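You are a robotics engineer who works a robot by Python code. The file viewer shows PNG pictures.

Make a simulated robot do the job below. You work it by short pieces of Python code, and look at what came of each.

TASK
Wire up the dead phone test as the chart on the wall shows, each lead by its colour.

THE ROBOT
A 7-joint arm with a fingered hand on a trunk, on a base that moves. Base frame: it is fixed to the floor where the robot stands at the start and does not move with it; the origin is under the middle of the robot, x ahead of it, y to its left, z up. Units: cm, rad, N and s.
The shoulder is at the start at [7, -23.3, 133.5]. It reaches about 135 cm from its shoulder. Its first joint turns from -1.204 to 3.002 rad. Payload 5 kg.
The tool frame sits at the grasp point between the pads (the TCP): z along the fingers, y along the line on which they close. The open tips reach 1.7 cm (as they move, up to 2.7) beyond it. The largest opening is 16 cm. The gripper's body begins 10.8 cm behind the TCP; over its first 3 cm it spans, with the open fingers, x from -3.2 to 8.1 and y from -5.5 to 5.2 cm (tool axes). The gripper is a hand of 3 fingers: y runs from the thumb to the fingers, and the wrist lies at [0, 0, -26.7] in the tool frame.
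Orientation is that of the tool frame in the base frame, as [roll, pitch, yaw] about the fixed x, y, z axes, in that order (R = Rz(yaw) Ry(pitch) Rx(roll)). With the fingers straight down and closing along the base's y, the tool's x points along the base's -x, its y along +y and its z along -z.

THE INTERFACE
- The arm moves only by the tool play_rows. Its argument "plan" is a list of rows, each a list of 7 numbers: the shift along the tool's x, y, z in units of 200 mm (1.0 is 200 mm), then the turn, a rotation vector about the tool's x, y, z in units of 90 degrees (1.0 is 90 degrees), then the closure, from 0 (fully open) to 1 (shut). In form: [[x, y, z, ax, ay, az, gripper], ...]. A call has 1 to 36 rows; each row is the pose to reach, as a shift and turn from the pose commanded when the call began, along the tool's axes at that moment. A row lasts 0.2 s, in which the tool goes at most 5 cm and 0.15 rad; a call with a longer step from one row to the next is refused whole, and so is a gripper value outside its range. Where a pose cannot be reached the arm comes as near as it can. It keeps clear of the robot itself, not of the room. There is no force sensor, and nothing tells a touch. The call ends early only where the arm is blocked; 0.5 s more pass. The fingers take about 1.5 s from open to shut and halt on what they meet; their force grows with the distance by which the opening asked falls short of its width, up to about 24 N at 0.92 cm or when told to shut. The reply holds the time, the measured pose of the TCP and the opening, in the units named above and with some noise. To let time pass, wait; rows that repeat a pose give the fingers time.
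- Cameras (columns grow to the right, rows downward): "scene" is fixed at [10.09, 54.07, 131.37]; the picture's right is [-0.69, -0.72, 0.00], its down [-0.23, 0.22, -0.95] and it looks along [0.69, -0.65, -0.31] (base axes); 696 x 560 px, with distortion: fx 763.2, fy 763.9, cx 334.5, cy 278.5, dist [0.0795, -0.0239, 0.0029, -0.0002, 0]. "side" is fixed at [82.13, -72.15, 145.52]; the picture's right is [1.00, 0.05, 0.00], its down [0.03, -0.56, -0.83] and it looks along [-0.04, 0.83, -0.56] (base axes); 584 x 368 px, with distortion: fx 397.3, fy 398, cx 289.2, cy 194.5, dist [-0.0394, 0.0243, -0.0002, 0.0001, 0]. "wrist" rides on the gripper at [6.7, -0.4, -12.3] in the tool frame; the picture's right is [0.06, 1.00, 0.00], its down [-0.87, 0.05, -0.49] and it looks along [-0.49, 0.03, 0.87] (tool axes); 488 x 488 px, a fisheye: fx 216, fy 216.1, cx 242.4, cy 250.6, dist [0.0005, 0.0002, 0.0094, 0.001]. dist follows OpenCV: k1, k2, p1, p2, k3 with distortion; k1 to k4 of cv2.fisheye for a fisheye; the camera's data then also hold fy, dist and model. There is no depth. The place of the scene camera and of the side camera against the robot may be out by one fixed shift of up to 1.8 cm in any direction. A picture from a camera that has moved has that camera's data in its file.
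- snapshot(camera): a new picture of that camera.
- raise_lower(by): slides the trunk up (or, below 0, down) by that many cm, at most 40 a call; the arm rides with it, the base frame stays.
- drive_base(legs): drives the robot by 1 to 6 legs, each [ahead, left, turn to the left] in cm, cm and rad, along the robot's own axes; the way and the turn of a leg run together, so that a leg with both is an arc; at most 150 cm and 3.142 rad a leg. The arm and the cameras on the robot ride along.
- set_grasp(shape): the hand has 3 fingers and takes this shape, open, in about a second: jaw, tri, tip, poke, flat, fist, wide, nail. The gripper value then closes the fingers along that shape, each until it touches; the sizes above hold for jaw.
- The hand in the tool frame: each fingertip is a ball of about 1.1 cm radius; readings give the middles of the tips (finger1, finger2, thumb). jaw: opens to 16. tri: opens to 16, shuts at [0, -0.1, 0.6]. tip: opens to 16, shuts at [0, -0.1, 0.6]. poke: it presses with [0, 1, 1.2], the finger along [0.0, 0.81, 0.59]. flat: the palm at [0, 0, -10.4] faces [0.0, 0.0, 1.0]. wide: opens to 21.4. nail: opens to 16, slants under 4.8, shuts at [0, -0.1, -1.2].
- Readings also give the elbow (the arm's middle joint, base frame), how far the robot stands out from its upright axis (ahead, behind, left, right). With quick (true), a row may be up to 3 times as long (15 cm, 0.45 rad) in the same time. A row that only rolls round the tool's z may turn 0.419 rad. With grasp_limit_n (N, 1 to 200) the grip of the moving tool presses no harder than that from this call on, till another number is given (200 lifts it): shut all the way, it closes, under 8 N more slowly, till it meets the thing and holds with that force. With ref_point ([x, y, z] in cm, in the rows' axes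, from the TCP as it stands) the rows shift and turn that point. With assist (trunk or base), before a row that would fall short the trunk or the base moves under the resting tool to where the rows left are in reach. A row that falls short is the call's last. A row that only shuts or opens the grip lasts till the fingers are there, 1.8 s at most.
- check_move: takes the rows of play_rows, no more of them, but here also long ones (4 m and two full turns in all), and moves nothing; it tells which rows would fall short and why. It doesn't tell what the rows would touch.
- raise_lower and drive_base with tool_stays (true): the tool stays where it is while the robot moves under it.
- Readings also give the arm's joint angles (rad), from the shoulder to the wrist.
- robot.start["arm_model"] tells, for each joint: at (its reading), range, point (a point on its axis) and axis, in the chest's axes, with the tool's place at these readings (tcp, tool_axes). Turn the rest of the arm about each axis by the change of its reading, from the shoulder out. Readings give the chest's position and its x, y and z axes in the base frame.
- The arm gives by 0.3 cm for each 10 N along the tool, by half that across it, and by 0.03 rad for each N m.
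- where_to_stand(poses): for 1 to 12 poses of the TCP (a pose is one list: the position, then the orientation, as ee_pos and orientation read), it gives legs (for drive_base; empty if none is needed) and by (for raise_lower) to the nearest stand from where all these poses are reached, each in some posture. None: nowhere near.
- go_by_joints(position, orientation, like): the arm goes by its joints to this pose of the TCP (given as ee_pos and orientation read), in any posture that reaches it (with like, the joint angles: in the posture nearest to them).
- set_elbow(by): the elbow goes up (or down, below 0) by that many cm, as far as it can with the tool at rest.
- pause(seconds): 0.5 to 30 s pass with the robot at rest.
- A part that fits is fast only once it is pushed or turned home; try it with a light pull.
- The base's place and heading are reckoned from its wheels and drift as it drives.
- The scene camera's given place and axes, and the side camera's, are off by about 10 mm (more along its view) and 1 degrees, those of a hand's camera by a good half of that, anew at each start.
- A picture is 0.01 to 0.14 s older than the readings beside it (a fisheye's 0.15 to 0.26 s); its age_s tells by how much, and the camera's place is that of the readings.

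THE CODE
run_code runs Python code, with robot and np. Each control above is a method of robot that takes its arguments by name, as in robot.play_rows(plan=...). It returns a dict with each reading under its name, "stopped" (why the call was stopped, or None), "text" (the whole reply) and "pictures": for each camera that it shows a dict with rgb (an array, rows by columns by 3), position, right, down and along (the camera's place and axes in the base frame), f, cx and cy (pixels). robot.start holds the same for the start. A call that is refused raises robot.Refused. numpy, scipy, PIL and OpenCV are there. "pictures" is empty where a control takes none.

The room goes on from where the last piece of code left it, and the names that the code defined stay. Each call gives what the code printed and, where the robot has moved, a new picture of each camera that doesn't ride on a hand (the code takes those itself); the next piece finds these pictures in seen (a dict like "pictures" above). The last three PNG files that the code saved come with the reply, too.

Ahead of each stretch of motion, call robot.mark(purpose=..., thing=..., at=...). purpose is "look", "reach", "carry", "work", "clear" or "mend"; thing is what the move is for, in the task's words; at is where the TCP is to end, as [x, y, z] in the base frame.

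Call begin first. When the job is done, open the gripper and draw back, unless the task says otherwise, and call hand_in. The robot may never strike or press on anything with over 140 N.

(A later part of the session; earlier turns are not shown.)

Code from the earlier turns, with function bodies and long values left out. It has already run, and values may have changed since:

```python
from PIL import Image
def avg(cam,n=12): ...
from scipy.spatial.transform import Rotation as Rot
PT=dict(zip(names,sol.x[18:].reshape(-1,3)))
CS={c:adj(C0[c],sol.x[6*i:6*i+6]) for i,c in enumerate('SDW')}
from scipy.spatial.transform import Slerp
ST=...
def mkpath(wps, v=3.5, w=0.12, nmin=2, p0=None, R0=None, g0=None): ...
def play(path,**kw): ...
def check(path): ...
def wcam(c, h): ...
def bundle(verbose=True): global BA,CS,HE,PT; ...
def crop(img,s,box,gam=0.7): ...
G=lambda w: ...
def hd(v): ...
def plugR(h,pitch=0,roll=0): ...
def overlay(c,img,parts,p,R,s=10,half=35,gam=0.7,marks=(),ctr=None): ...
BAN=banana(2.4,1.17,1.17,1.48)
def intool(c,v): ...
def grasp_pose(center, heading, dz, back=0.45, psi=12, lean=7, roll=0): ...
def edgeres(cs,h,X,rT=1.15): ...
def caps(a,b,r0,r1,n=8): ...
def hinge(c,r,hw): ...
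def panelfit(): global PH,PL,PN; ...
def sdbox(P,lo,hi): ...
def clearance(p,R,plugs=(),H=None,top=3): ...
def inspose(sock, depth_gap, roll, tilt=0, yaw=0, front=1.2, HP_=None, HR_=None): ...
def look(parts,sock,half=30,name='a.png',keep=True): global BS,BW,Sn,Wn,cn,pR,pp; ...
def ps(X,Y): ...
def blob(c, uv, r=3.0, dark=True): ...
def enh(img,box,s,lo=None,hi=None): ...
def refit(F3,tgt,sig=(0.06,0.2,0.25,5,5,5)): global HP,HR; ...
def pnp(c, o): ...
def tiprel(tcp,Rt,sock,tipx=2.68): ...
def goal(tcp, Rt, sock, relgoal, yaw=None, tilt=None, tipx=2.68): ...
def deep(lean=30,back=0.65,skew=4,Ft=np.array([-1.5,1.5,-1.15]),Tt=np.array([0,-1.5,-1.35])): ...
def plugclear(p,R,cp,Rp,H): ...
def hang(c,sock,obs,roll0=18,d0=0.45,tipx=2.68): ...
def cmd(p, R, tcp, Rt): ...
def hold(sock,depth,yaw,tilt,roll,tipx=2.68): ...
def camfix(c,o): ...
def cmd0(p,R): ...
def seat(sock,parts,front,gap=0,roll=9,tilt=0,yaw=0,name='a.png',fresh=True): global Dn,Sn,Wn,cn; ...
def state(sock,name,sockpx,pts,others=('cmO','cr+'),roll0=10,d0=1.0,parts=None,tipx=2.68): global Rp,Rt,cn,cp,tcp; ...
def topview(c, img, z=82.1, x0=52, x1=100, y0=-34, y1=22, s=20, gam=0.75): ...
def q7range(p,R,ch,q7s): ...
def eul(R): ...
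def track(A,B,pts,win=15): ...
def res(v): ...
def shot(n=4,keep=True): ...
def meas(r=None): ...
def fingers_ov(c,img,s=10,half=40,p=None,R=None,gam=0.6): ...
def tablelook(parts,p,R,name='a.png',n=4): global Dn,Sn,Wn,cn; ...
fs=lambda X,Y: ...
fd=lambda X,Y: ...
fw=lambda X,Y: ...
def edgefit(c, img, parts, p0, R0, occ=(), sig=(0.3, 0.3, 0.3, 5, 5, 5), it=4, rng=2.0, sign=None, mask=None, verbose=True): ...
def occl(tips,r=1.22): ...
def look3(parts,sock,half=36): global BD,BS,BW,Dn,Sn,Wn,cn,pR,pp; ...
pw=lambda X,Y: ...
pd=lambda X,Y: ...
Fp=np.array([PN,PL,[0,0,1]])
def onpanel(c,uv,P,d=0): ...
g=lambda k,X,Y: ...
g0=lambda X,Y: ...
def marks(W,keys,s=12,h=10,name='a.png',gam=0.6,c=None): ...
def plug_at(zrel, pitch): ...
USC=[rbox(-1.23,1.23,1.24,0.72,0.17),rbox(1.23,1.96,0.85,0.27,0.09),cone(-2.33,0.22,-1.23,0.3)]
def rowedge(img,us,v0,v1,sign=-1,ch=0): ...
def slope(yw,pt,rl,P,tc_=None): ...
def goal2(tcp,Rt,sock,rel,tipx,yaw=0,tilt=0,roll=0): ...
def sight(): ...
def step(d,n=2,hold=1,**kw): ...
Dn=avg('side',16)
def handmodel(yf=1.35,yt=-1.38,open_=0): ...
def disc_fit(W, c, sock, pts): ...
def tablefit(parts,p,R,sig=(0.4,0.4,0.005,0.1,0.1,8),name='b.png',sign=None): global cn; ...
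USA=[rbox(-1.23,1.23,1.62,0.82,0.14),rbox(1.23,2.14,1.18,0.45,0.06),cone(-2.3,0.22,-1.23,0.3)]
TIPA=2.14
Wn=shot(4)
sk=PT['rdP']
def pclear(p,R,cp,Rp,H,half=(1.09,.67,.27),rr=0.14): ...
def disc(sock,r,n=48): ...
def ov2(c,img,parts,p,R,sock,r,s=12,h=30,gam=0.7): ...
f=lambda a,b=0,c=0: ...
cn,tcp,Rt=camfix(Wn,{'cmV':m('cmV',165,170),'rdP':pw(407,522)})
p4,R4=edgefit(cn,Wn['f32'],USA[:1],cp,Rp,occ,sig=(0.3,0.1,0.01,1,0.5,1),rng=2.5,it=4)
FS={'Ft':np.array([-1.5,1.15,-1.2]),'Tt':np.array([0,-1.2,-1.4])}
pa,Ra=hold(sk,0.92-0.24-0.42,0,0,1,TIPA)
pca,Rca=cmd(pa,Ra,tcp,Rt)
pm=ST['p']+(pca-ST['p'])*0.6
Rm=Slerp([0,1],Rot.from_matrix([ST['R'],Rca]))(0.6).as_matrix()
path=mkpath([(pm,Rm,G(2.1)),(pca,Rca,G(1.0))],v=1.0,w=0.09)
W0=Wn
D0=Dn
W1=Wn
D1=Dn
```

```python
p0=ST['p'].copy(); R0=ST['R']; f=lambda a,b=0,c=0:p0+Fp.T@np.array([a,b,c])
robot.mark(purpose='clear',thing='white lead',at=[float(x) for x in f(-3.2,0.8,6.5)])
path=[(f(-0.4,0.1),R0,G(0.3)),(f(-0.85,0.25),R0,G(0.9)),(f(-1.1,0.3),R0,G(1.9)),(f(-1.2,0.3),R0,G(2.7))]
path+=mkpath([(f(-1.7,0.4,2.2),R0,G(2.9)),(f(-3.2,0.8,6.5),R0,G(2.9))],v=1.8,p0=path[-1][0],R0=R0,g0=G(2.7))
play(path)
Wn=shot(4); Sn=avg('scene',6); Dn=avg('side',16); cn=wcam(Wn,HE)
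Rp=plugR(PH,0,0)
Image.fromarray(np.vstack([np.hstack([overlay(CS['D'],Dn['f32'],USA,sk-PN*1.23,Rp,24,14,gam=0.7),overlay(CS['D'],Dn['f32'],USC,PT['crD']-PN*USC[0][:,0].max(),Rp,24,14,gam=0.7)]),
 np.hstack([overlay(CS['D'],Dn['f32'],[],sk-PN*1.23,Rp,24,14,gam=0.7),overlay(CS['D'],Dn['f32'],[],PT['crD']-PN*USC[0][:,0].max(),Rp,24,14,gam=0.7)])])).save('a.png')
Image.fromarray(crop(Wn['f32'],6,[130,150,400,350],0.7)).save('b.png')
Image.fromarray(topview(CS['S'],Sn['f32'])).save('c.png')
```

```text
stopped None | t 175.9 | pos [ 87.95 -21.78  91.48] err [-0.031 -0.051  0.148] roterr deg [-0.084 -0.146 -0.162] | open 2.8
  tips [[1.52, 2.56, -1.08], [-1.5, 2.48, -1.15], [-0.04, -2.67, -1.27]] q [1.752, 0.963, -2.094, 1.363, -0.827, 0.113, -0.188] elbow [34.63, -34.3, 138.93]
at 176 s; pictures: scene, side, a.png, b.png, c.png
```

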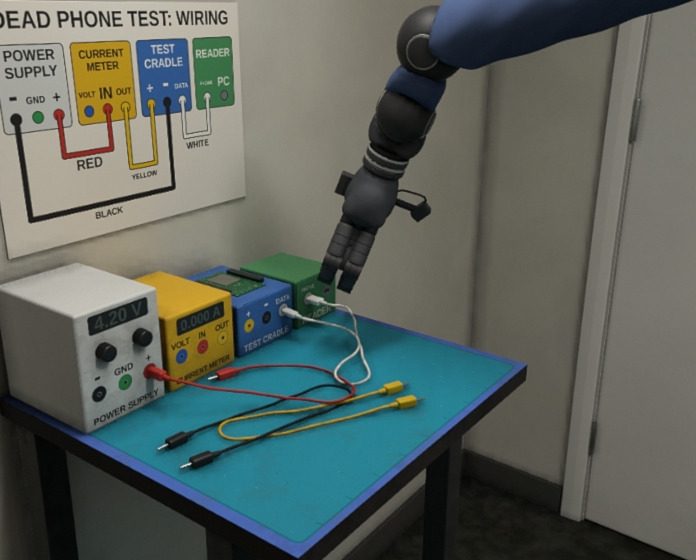

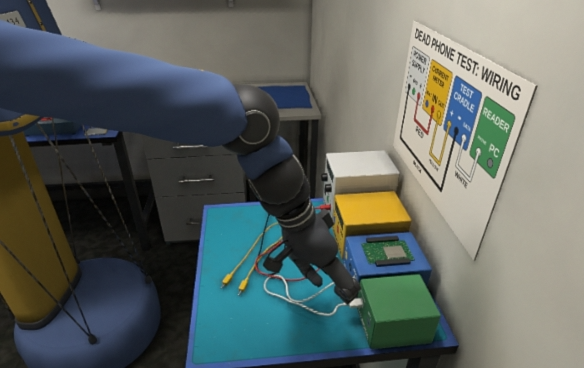

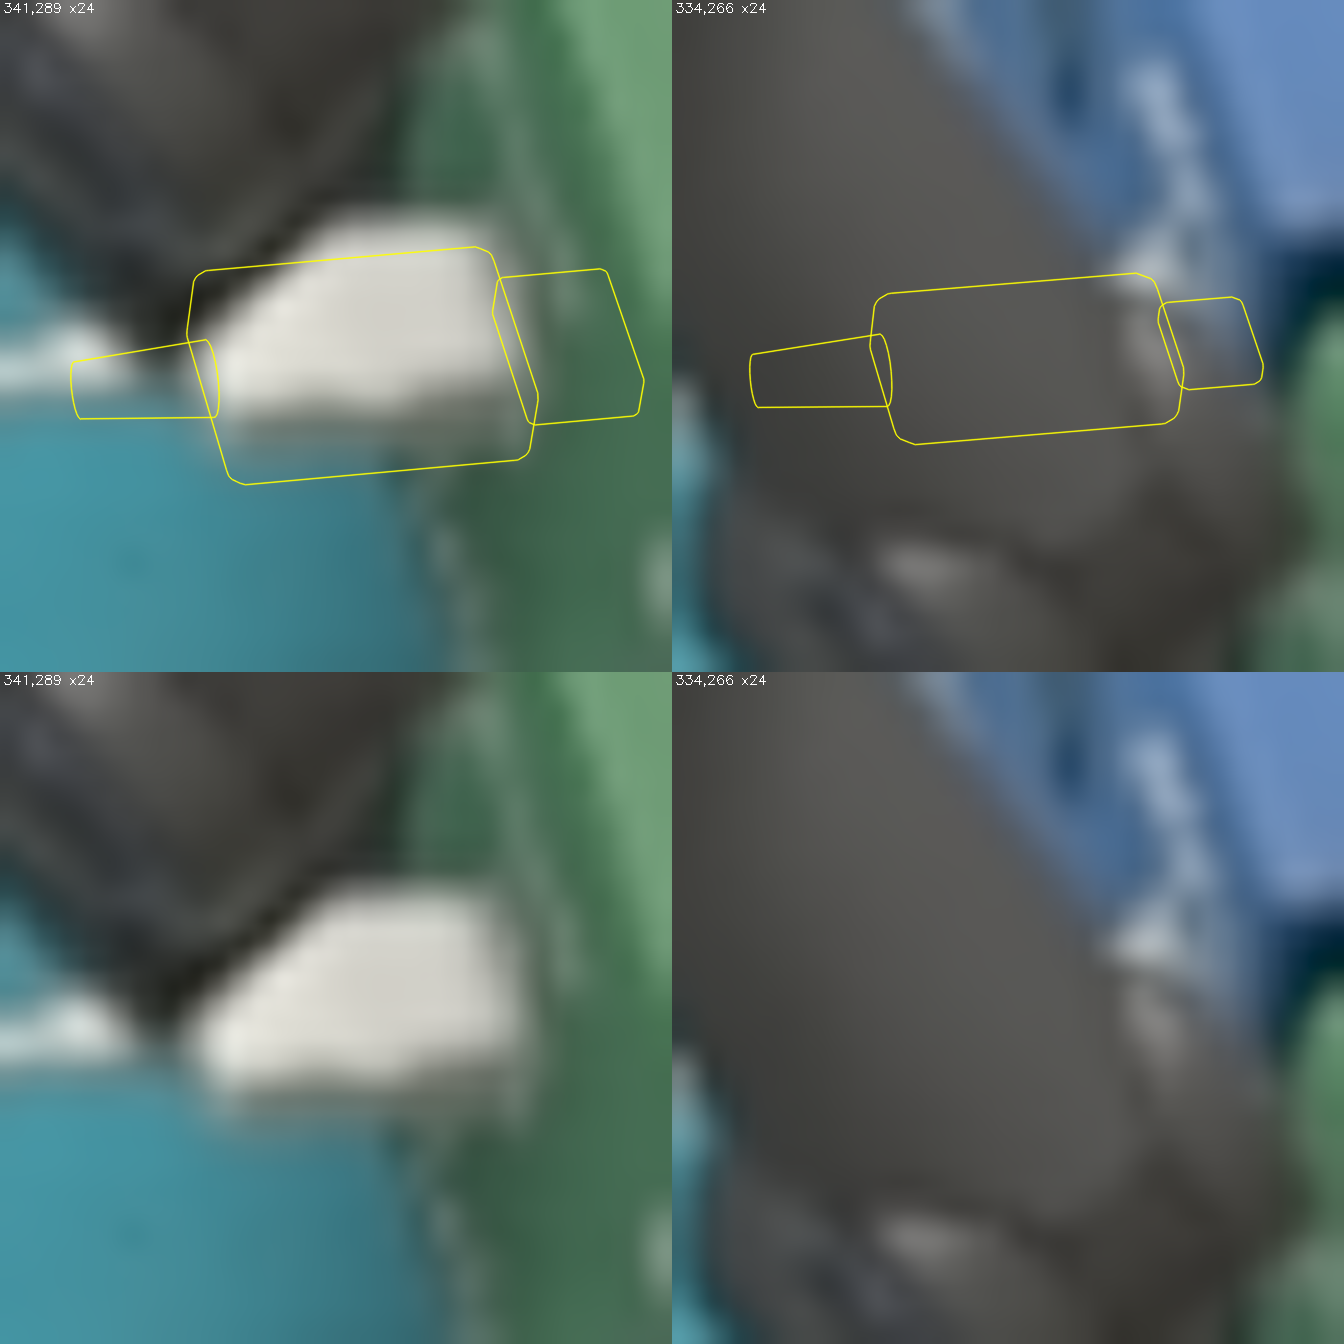

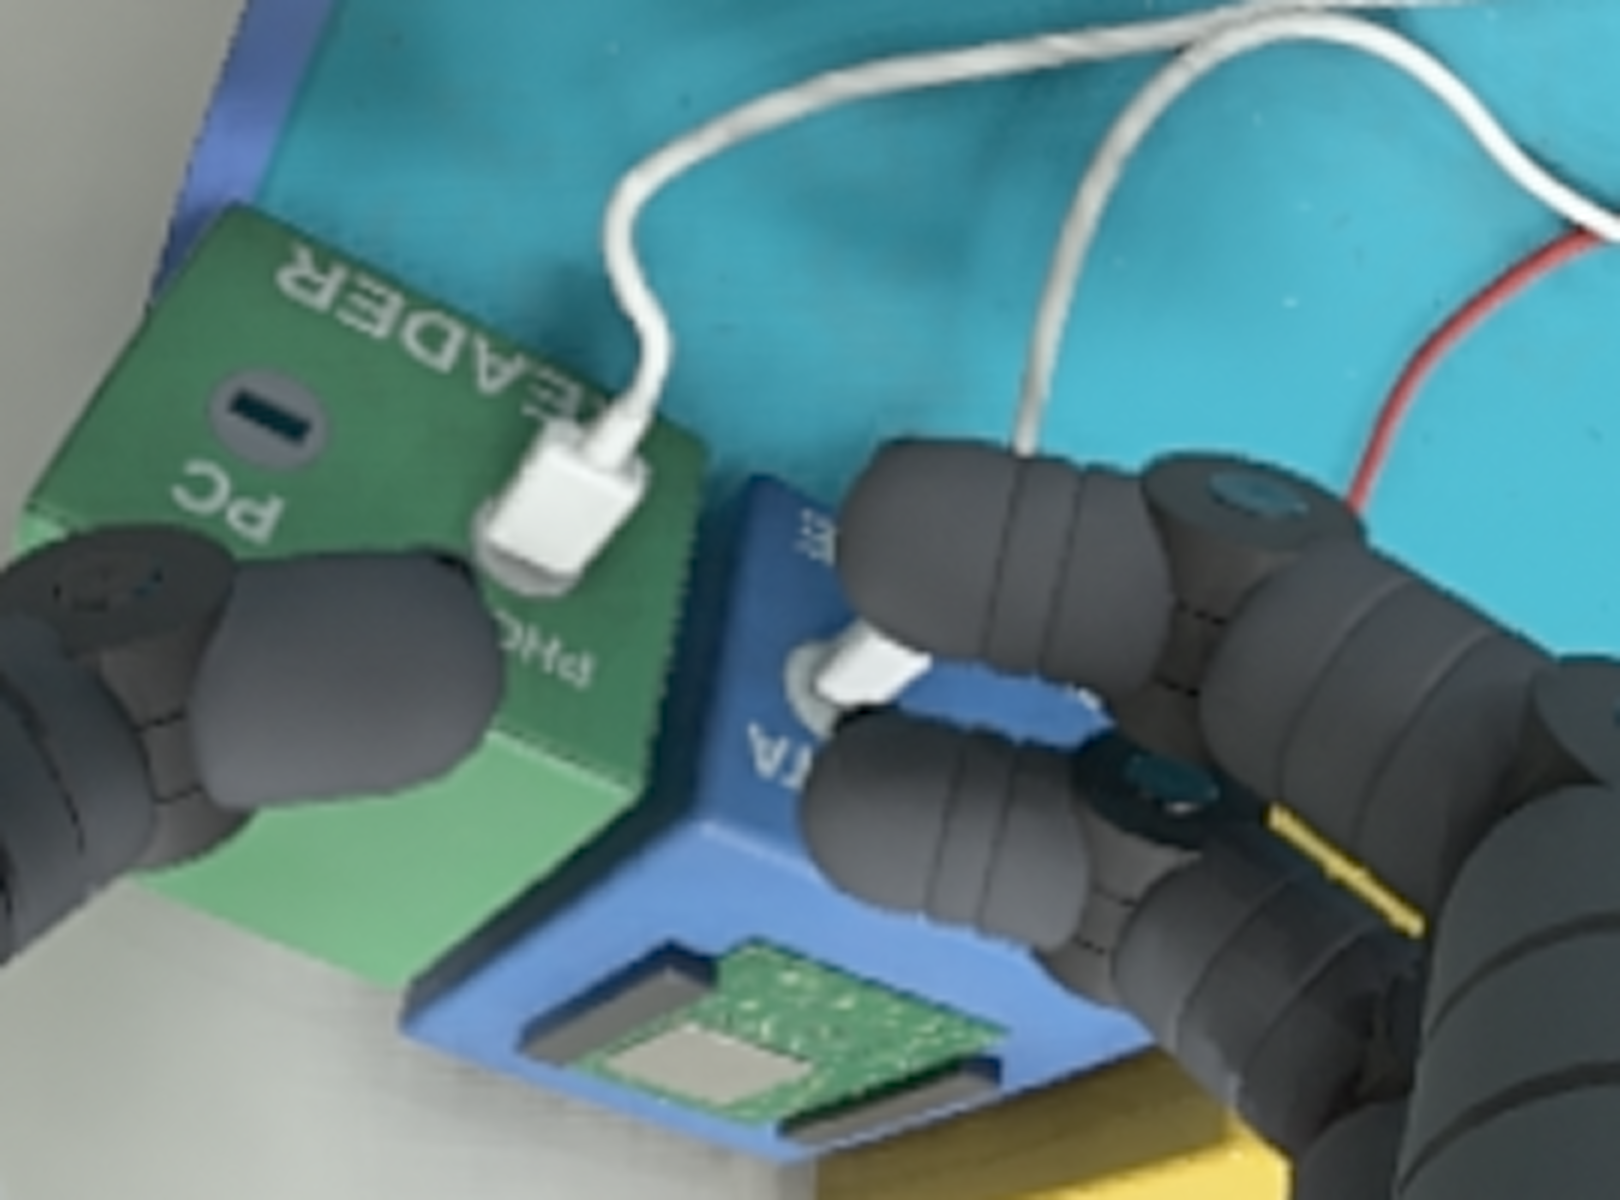

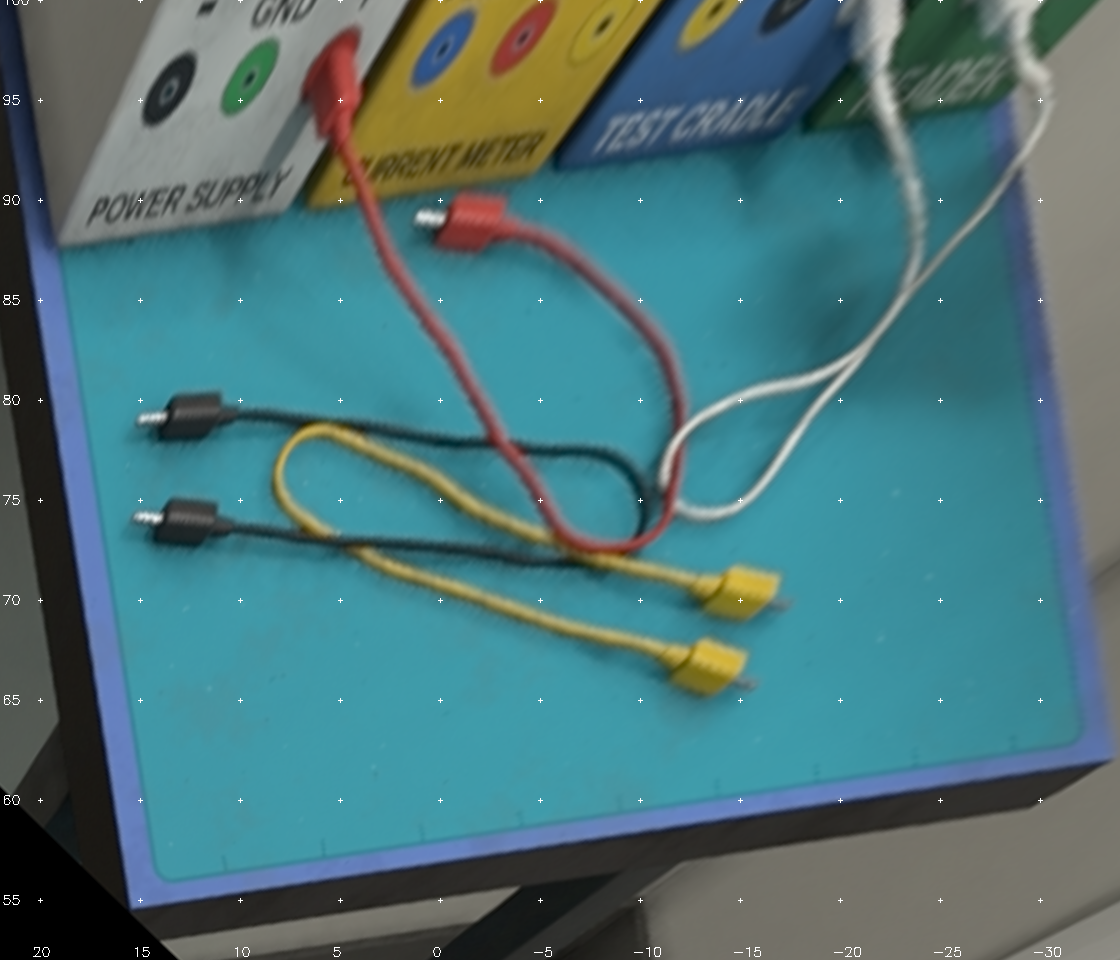

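```python
k1=np.array([78.65,12.85,82.48]); h1=92; k2=np.array([73.35,13.0,82.48]); h2=84
Image.fromarray(np.hstack([overlay(CS['S'],Sn['f32'],BAN,k1,plugR(h1),12,32,0.6),overlay(CS['S'],Sn['f32'],BAN,k2,plugR(h2),12,32,0.6)])).save('a.png')
ph,Rh=grasp_pose(k1,h1,2.6,back=0.45,psi=12,lean=0,roll=2)
R0=ST['R']; sl=Slerp([0,1],Rot.from_matrix([R0,Rh]))
path=mkpath([([83,-8,93.5],sl(0.4).as_matrix(),G(2.4)),([79.5,9,91],sl(0.92).as_matrix(),G(1.8)),(ph,Rh,G(1.6))],v=3.5,w=0.12)
print(len(path),ph); check(path)
for op in(0.25,0.4):
  for psi in(8,12,18):
    for roll in(0,2,4):
        p,R=grasp_pose(k1,h1,-0.05,0.45,psi,0,roll); H=handmodel(open_=op)
        print(op,psi,roll,plugclear(p,R,k2,plugR(h2),H)[:1],clearance(p,R,H={k:H[k] for k in('Tmid','Fmid')},top=1))
```

```text
14 [78.805 11.671 84.475]
every row is in reach
fingertips at the last pose, as now bent (base frame): [[76.9, 9.2, 85.8], [76.2, 12.2, 85.9], [81.6, 12.0, 85.9]]
0.25 8 0 [(-0.3, 'Fmid', 'body')] [(0.23, 'Tmid', 'table')]
0.25 8 2 [(-0.14, 'Fmid', 'body')] [(0.08, 'Tmid', 'table')]
0.25 8 4 [(-0.09, 'Fmid', 'body')] [(-0.08, 'Tmid', 'table')]
0.25 12 0 [(-0.3, 'Fmid', 'body')] [(0.23, 'Tmid', 'table')]
0.25 12 2 [(-0.15, 'Fmid', 'body')] [(0.08, 'Tmid', 'table')]
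0.25 12 4 [(-0.11, 'Fmid', 'body')] [(-0.08, 'Tmid', 'table')]
0.25 18 0 [(-0.3, 'Fmid', 'body')] [(0.23, 'Tmid', 'table')]
0.25 18 2 [(-0.13, 'Fmid', 'body')] [(0.08, 'Tmid', 'table')]
0.25 18 4 [(-0.1, 'Fmid', 'body')] [(-0.07, 'Tmid', 'table')]
0.4 8 0 [(-0.34, 'Fmid', 'body')] [(0.23, 'Tmid', 'table')]
0.4 8 2 [(-0.25, 'Fmid', 'body')] [(0.07, 'Tmid', 'table')]
0.4 8 4 [(-0.17, 'Fmid', 'body')] [(-0.08, 'Tmid', 'table')]
0.4 12 0 [(-0.31, 'Fmid', 'body')] [(0.23, 'Tmid', 'table')]
0.4 12 2 [(-0.27, 'Fmid', 'body')] [(0.07, 'Tmid', 'table')]
0.4 12 4 [(-0.17, 'Fmid', 'body')] [(-0.08, 'Tmid', 'table')]
0.4 18 0 [(-0.3, 'Fmid', 'body')] [(0.23, 'Tmid', 'table')]
0.4 18 2 [(-0.25, 'Fmid', 'body')] [(0.07, 'Tmid', 'table')]
0.4 18 4 [(-0.16, 'Fmid', 'body')] [(-0.08, 'Tmid', 'table')]
at 176 s; pictures: scene, side, a.png
```

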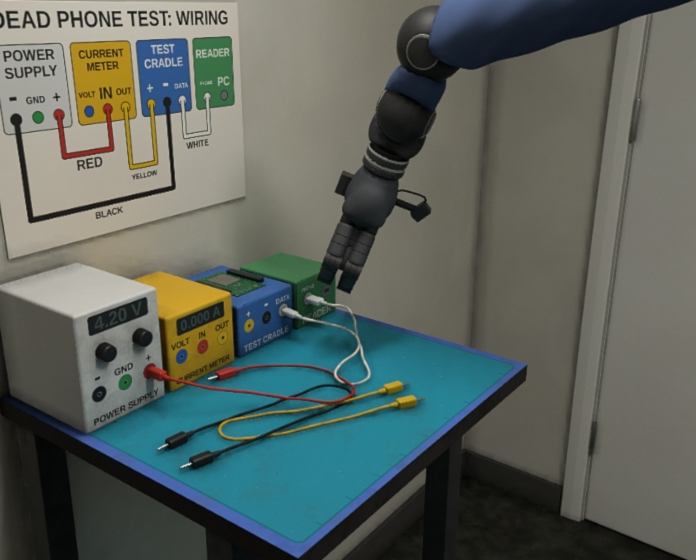

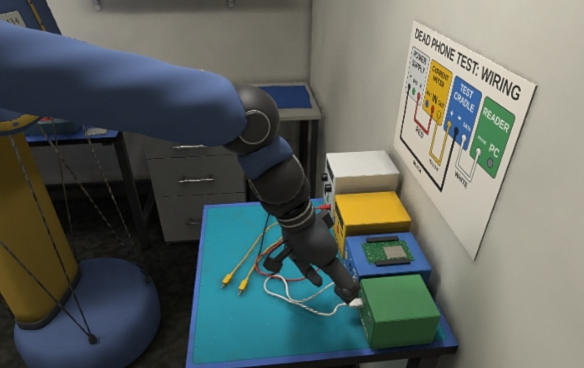

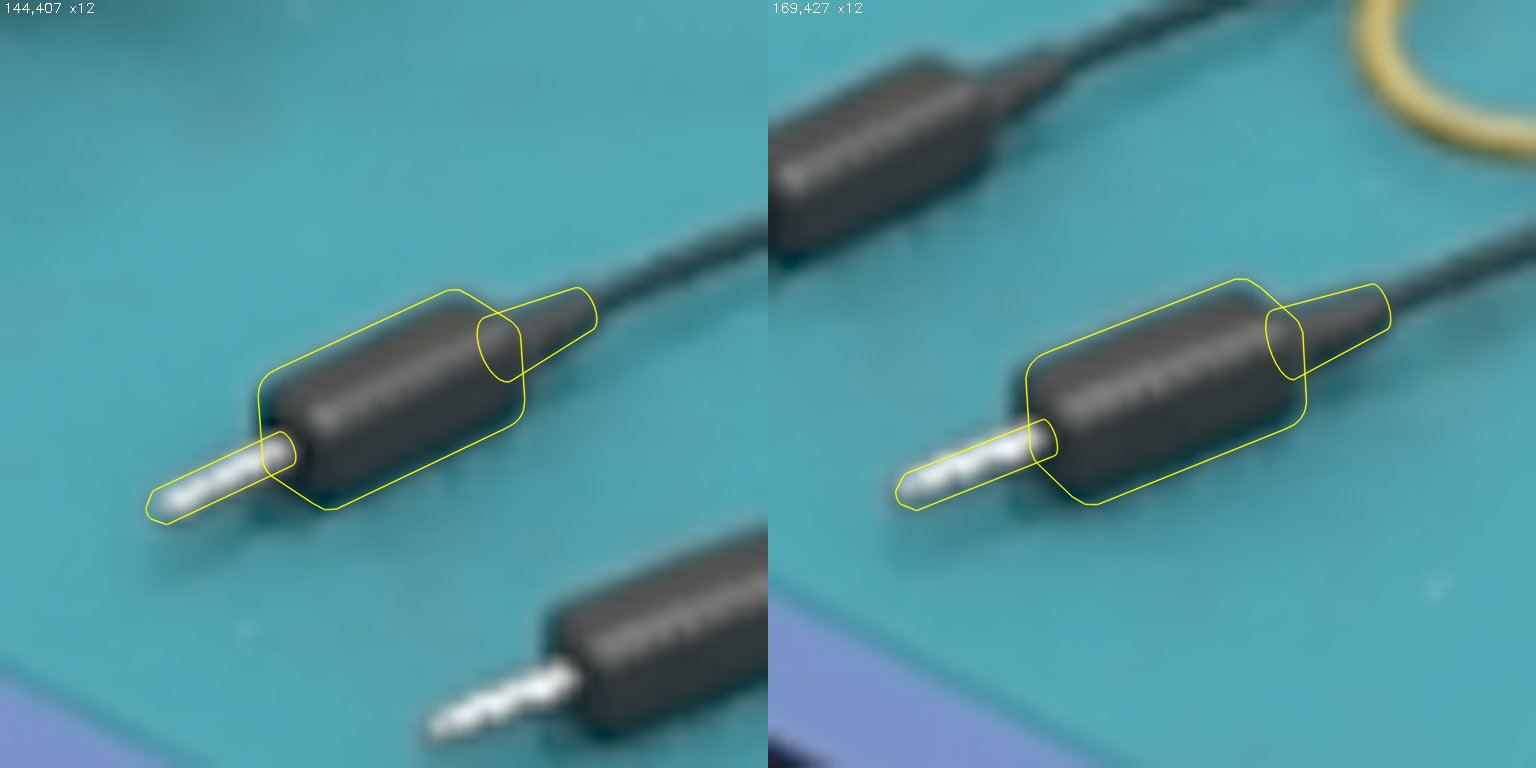

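```python
robot.mark(purpose='reach',thing='black lead: first plug',at=[float(x) for x in ph])
play(path+[path[-1]])
tablelook(BAN,k1,plugR(h1))
```

```text
stopped None | t 179.3 | pos [78.84 11.67 84.6 ] err [ 0.035 -0.001  0.125] roterr deg [-0.132 -0.243  0.146] | open 1.57
  tips [[1.5, 1.76, -1.17], [-1.46, 1.89, -1.18], [-0.01, -1.96, -1.38]] q [1.737, 0.485, -2.187, 1.468, -1.068, 0.218, -0.834] elbow [50.94, -13.27, 141.14]
tcp [78.873 11.445 84.721] tips (B,F,T) in plug frame [array([-3.25,  1.19,  3.46]), array([-0.39,  1.95,  3.49]), array([-0.98, -2.13,  3.56])]
at 179 s; pictures: scene, side, a.png
```

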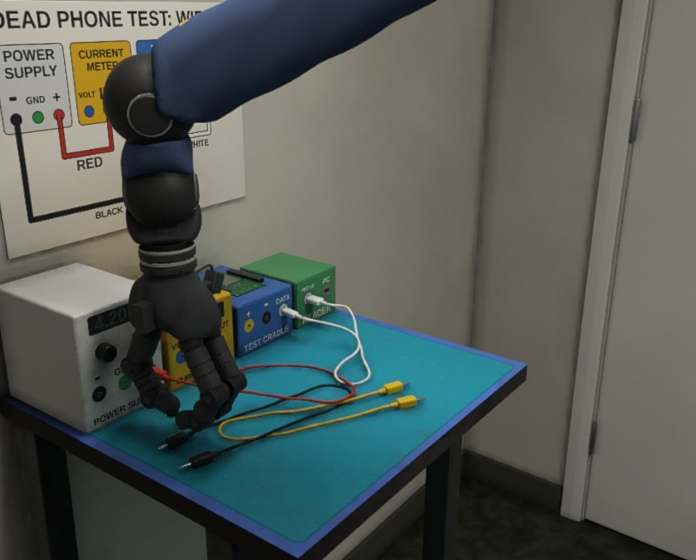

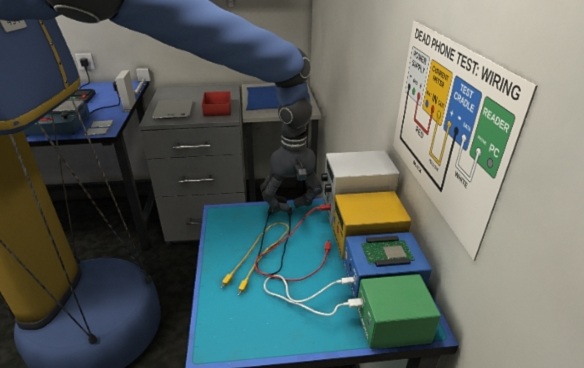

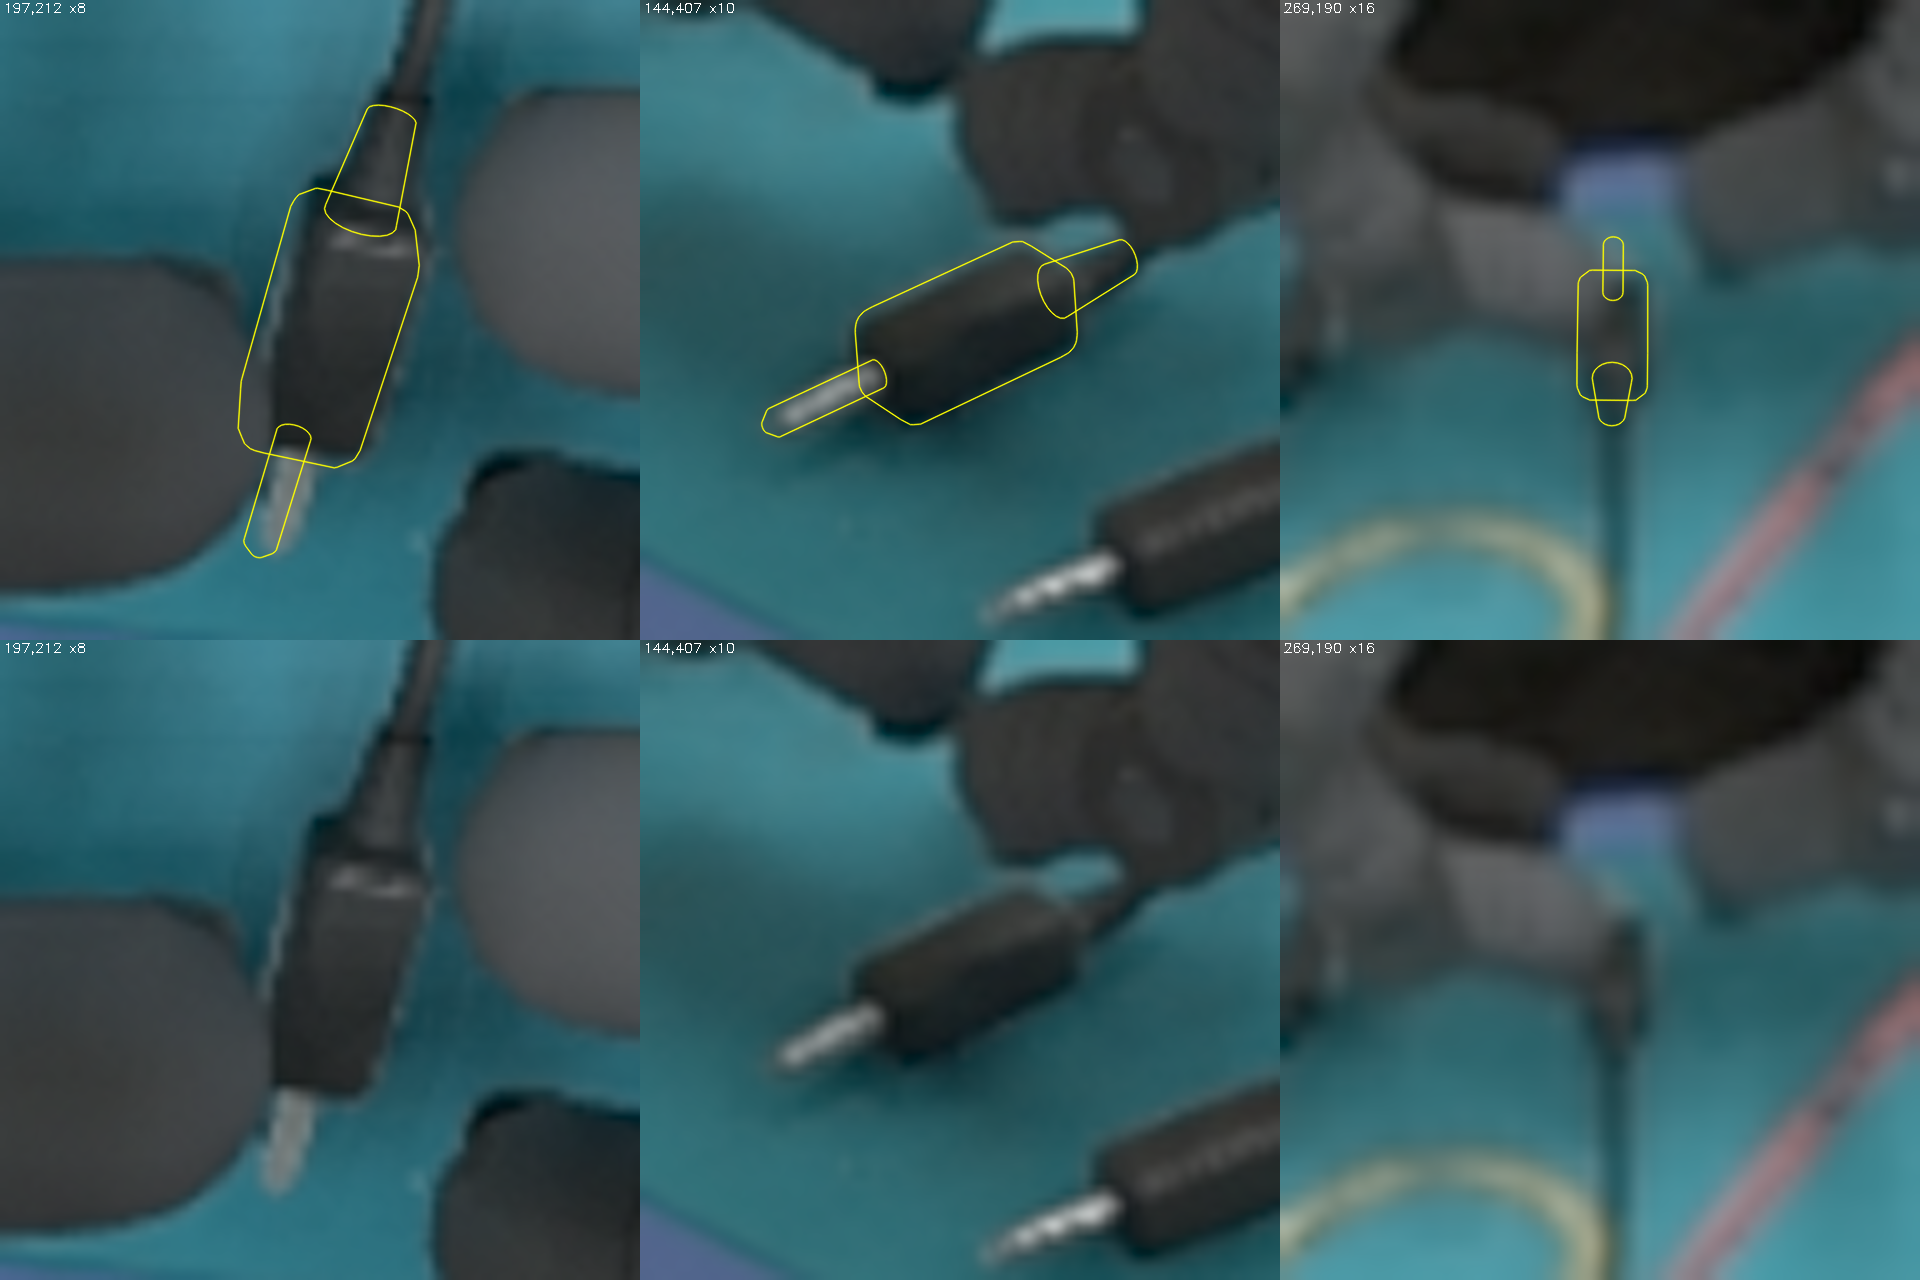

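```python
KS=lambda im:im[...,0]-0.5*(im[...,1]+im[...,2])
k1f,k1R=tablefit(BAN,k1,plugR(h1),sign=KS)
Dw=avg('side',24); Rp=plugR(PH,0,0)
Image.fromarray(np.hstack([crop(Dw['f32'],16,[330,268,378,316],0.7),crop(Sn['f32'],12,[270,275,334,339],0.7)])).save('a.png')
Image.fromarray(crop(Wn['f32'],3.5,[0,60,488,400],0.7) if False else crop(Wn['f32'],3,[0,60,488,400],0.7)).save('c.png')
```

```text
edge fit change [-0.13  0.11  0.    0.01 -0.01  1.44] n 121 rms px 0.39 mean -0.05
edge fit change [-0.   -0.    0.    0.01 -0.01  0.  ] n 121 rms px 0.39 mean -0.05
plug [78.545 12.715 82.48 ] heading 93.4 offset [ 0.068 -0.226  0.246]
at 179 s; pictures: b.png, a.png, c.png
```

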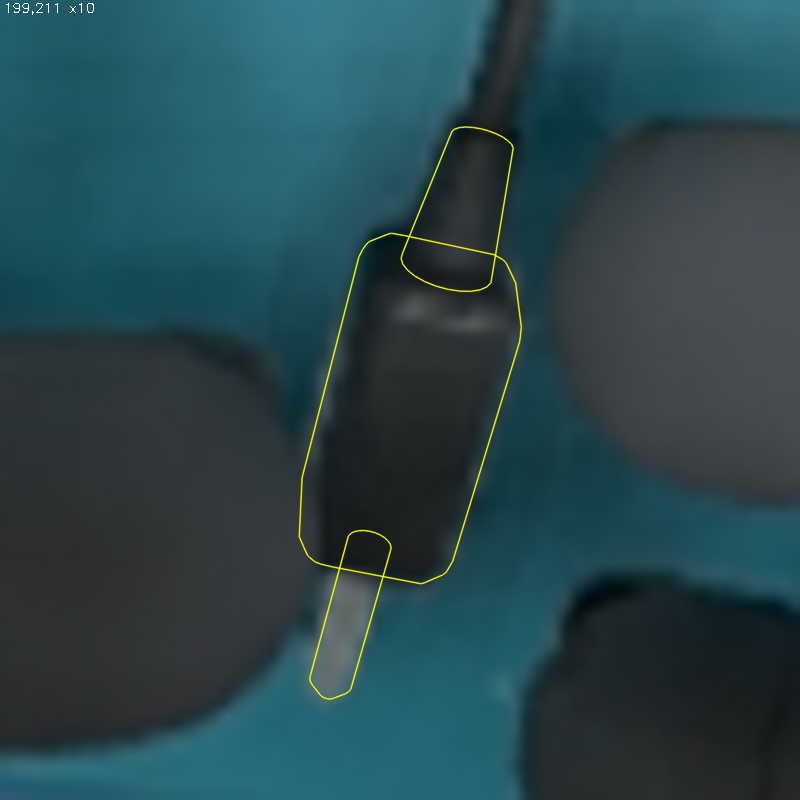

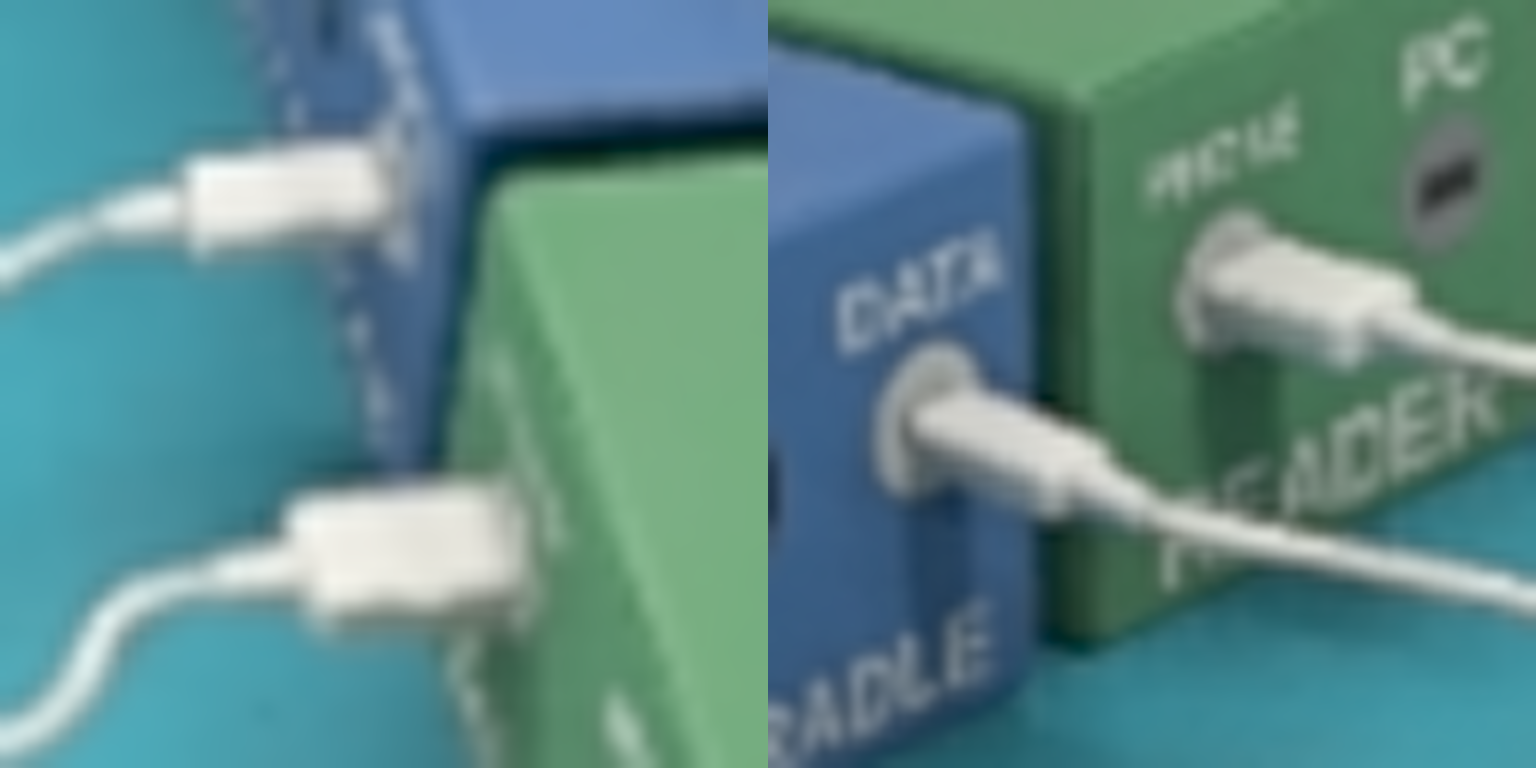

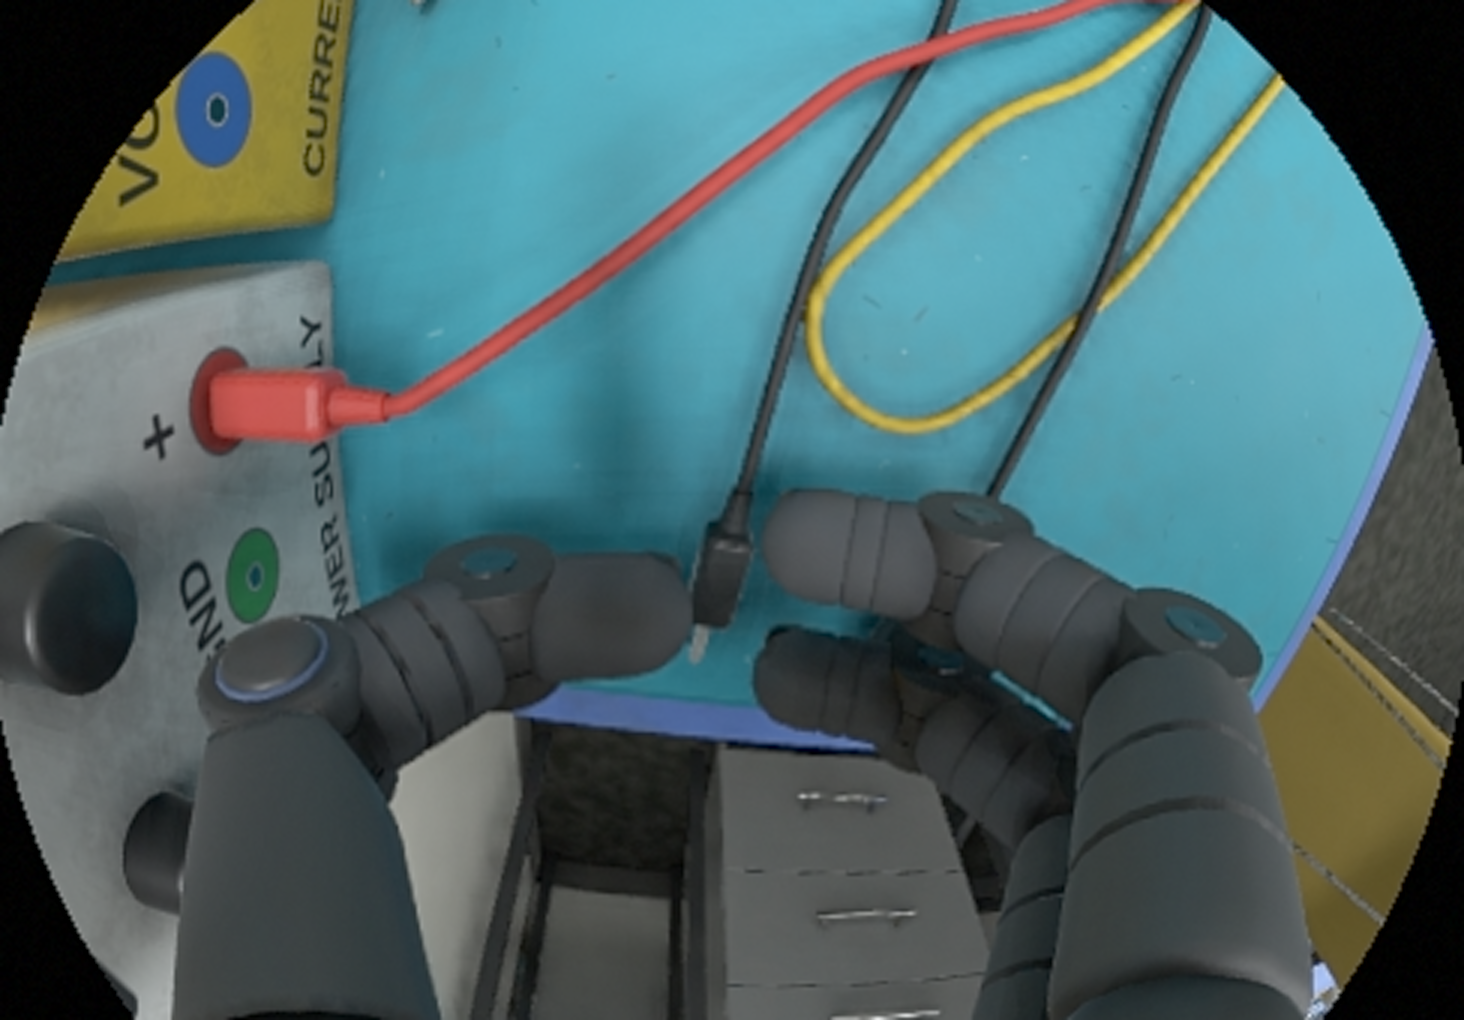

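```python
off=Wn['tcp']-ST['p']; off[2]=0
h1=hd(k1R[:,0]); print(PT['knL'],PT['knR'])
for dz in(2.6,1.2,-0.13):
    p,R=grasp_pose(k1f,h1,dz,0.45,11,0,2.5); H=handmodel(open_=0.33)
    print(dz,clearance(p,R,plugs=('ps+',),H=H,top=4),plugclear(p,R,k2+[-0.1,-0.1,0],plugR(h2),H))
```

```text
[86.937 15.793 91.506] [87.752 10.649 91.495]
2.6 [(0.9, 'Tprox', 'knL'), (0.99, 'Tprox', 'knR'), (1.38, 'Tmid', 'knL'), (1.66, 'Tprox', 'ps')] [(2.3, 'Fmid', 'body'), (2.34, 'Fdist', 'body')]
1.2 [(1.06, 'Bdist', 'table'), (1.08, 'Fdist', 'table'), (1.12, 'Tdist', 'table'), (1.29, 'Tmid', 'table')] [(0.94, 'Fmid', 'body'), (1.01, 'Fdist', 'body')]
-0.13 [(-0.27, 'Bdist', 'table'), (-0.25, 'Fdist', 'table'), (-0.21, 'Tdist', 'table'), (-0.04, 'Tmid', 'table')] [(-0.2, 'Fmid', 'body'), (-0.12, 'Fdist', 'body')]
at 179 s; pictures: none, as the robot has not moved
```

```python
pgk,Rgk=grasp_pose(k1f-off+np.array([0.08,0,0]),h1,-0.13,0.42,11,0,2.5)
robot.mark(purpose='reach',thing='black lead: first plug',at=[float(x) for x in pgk])
path=mkpath([(pgk+[0,0,0.9],Rgk,G(1.2)),(pgk,Rgk,G(1.2))],v=0.8); play(path+[path[-1]])
tablelook(BAN,k1f,k1R); k1g,k1Rg=tablefit(BAN,k1f,k1R,sign=KS)
print([(k1Rg.T@(Wn['tcp']+Wn['Rt']@t-k1g)).round(2) for t in Wn['tips']])
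```

```text
stopped None | t 180.9 | pos [78.7  11.86 81.97] err [-0.017  0.067  0.225] roterr deg [ 0.111 -0.045  0.227] | open 1.17
  tips [[1.5, 1.68, -1.07], [-1.47, 1.74, -1.1], [0.02, -1.73, -1.27]] q [1.702, 0.473, -2.192, 1.436, -1.052, 0.216, -0.853] elbow [51.32, -12.61, 139.47]
tcp [78.755 11.671 81.997] tips (B,F,T) in plug frame [array([-2.86,  1.16,  0.64]), array([0.04, 1.8 , 0.7 ]), array([-0.74, -1.9 ,  0.71])]
edge fit change [ 0.11  0.04  0.    0.01 -0.   -0.29] n 122 rms px 0.71 mean 0.05
edge fit change [-0.   -0.    0.    0.01 -0.01 -0.  ] n 121 rms px 0.66 mean 0.02
plug [78.504 12.821 82.481] heading 93.1 offset [ 0.038 -0.121  0.252]
[array([-2.97,  1.11,  0.64]), array([-0.07,  1.76,  0.7 ]), array([-0.83, -1.94,  0.71])]
at 181 s; pictures: scene, side, a.png, b.png
```

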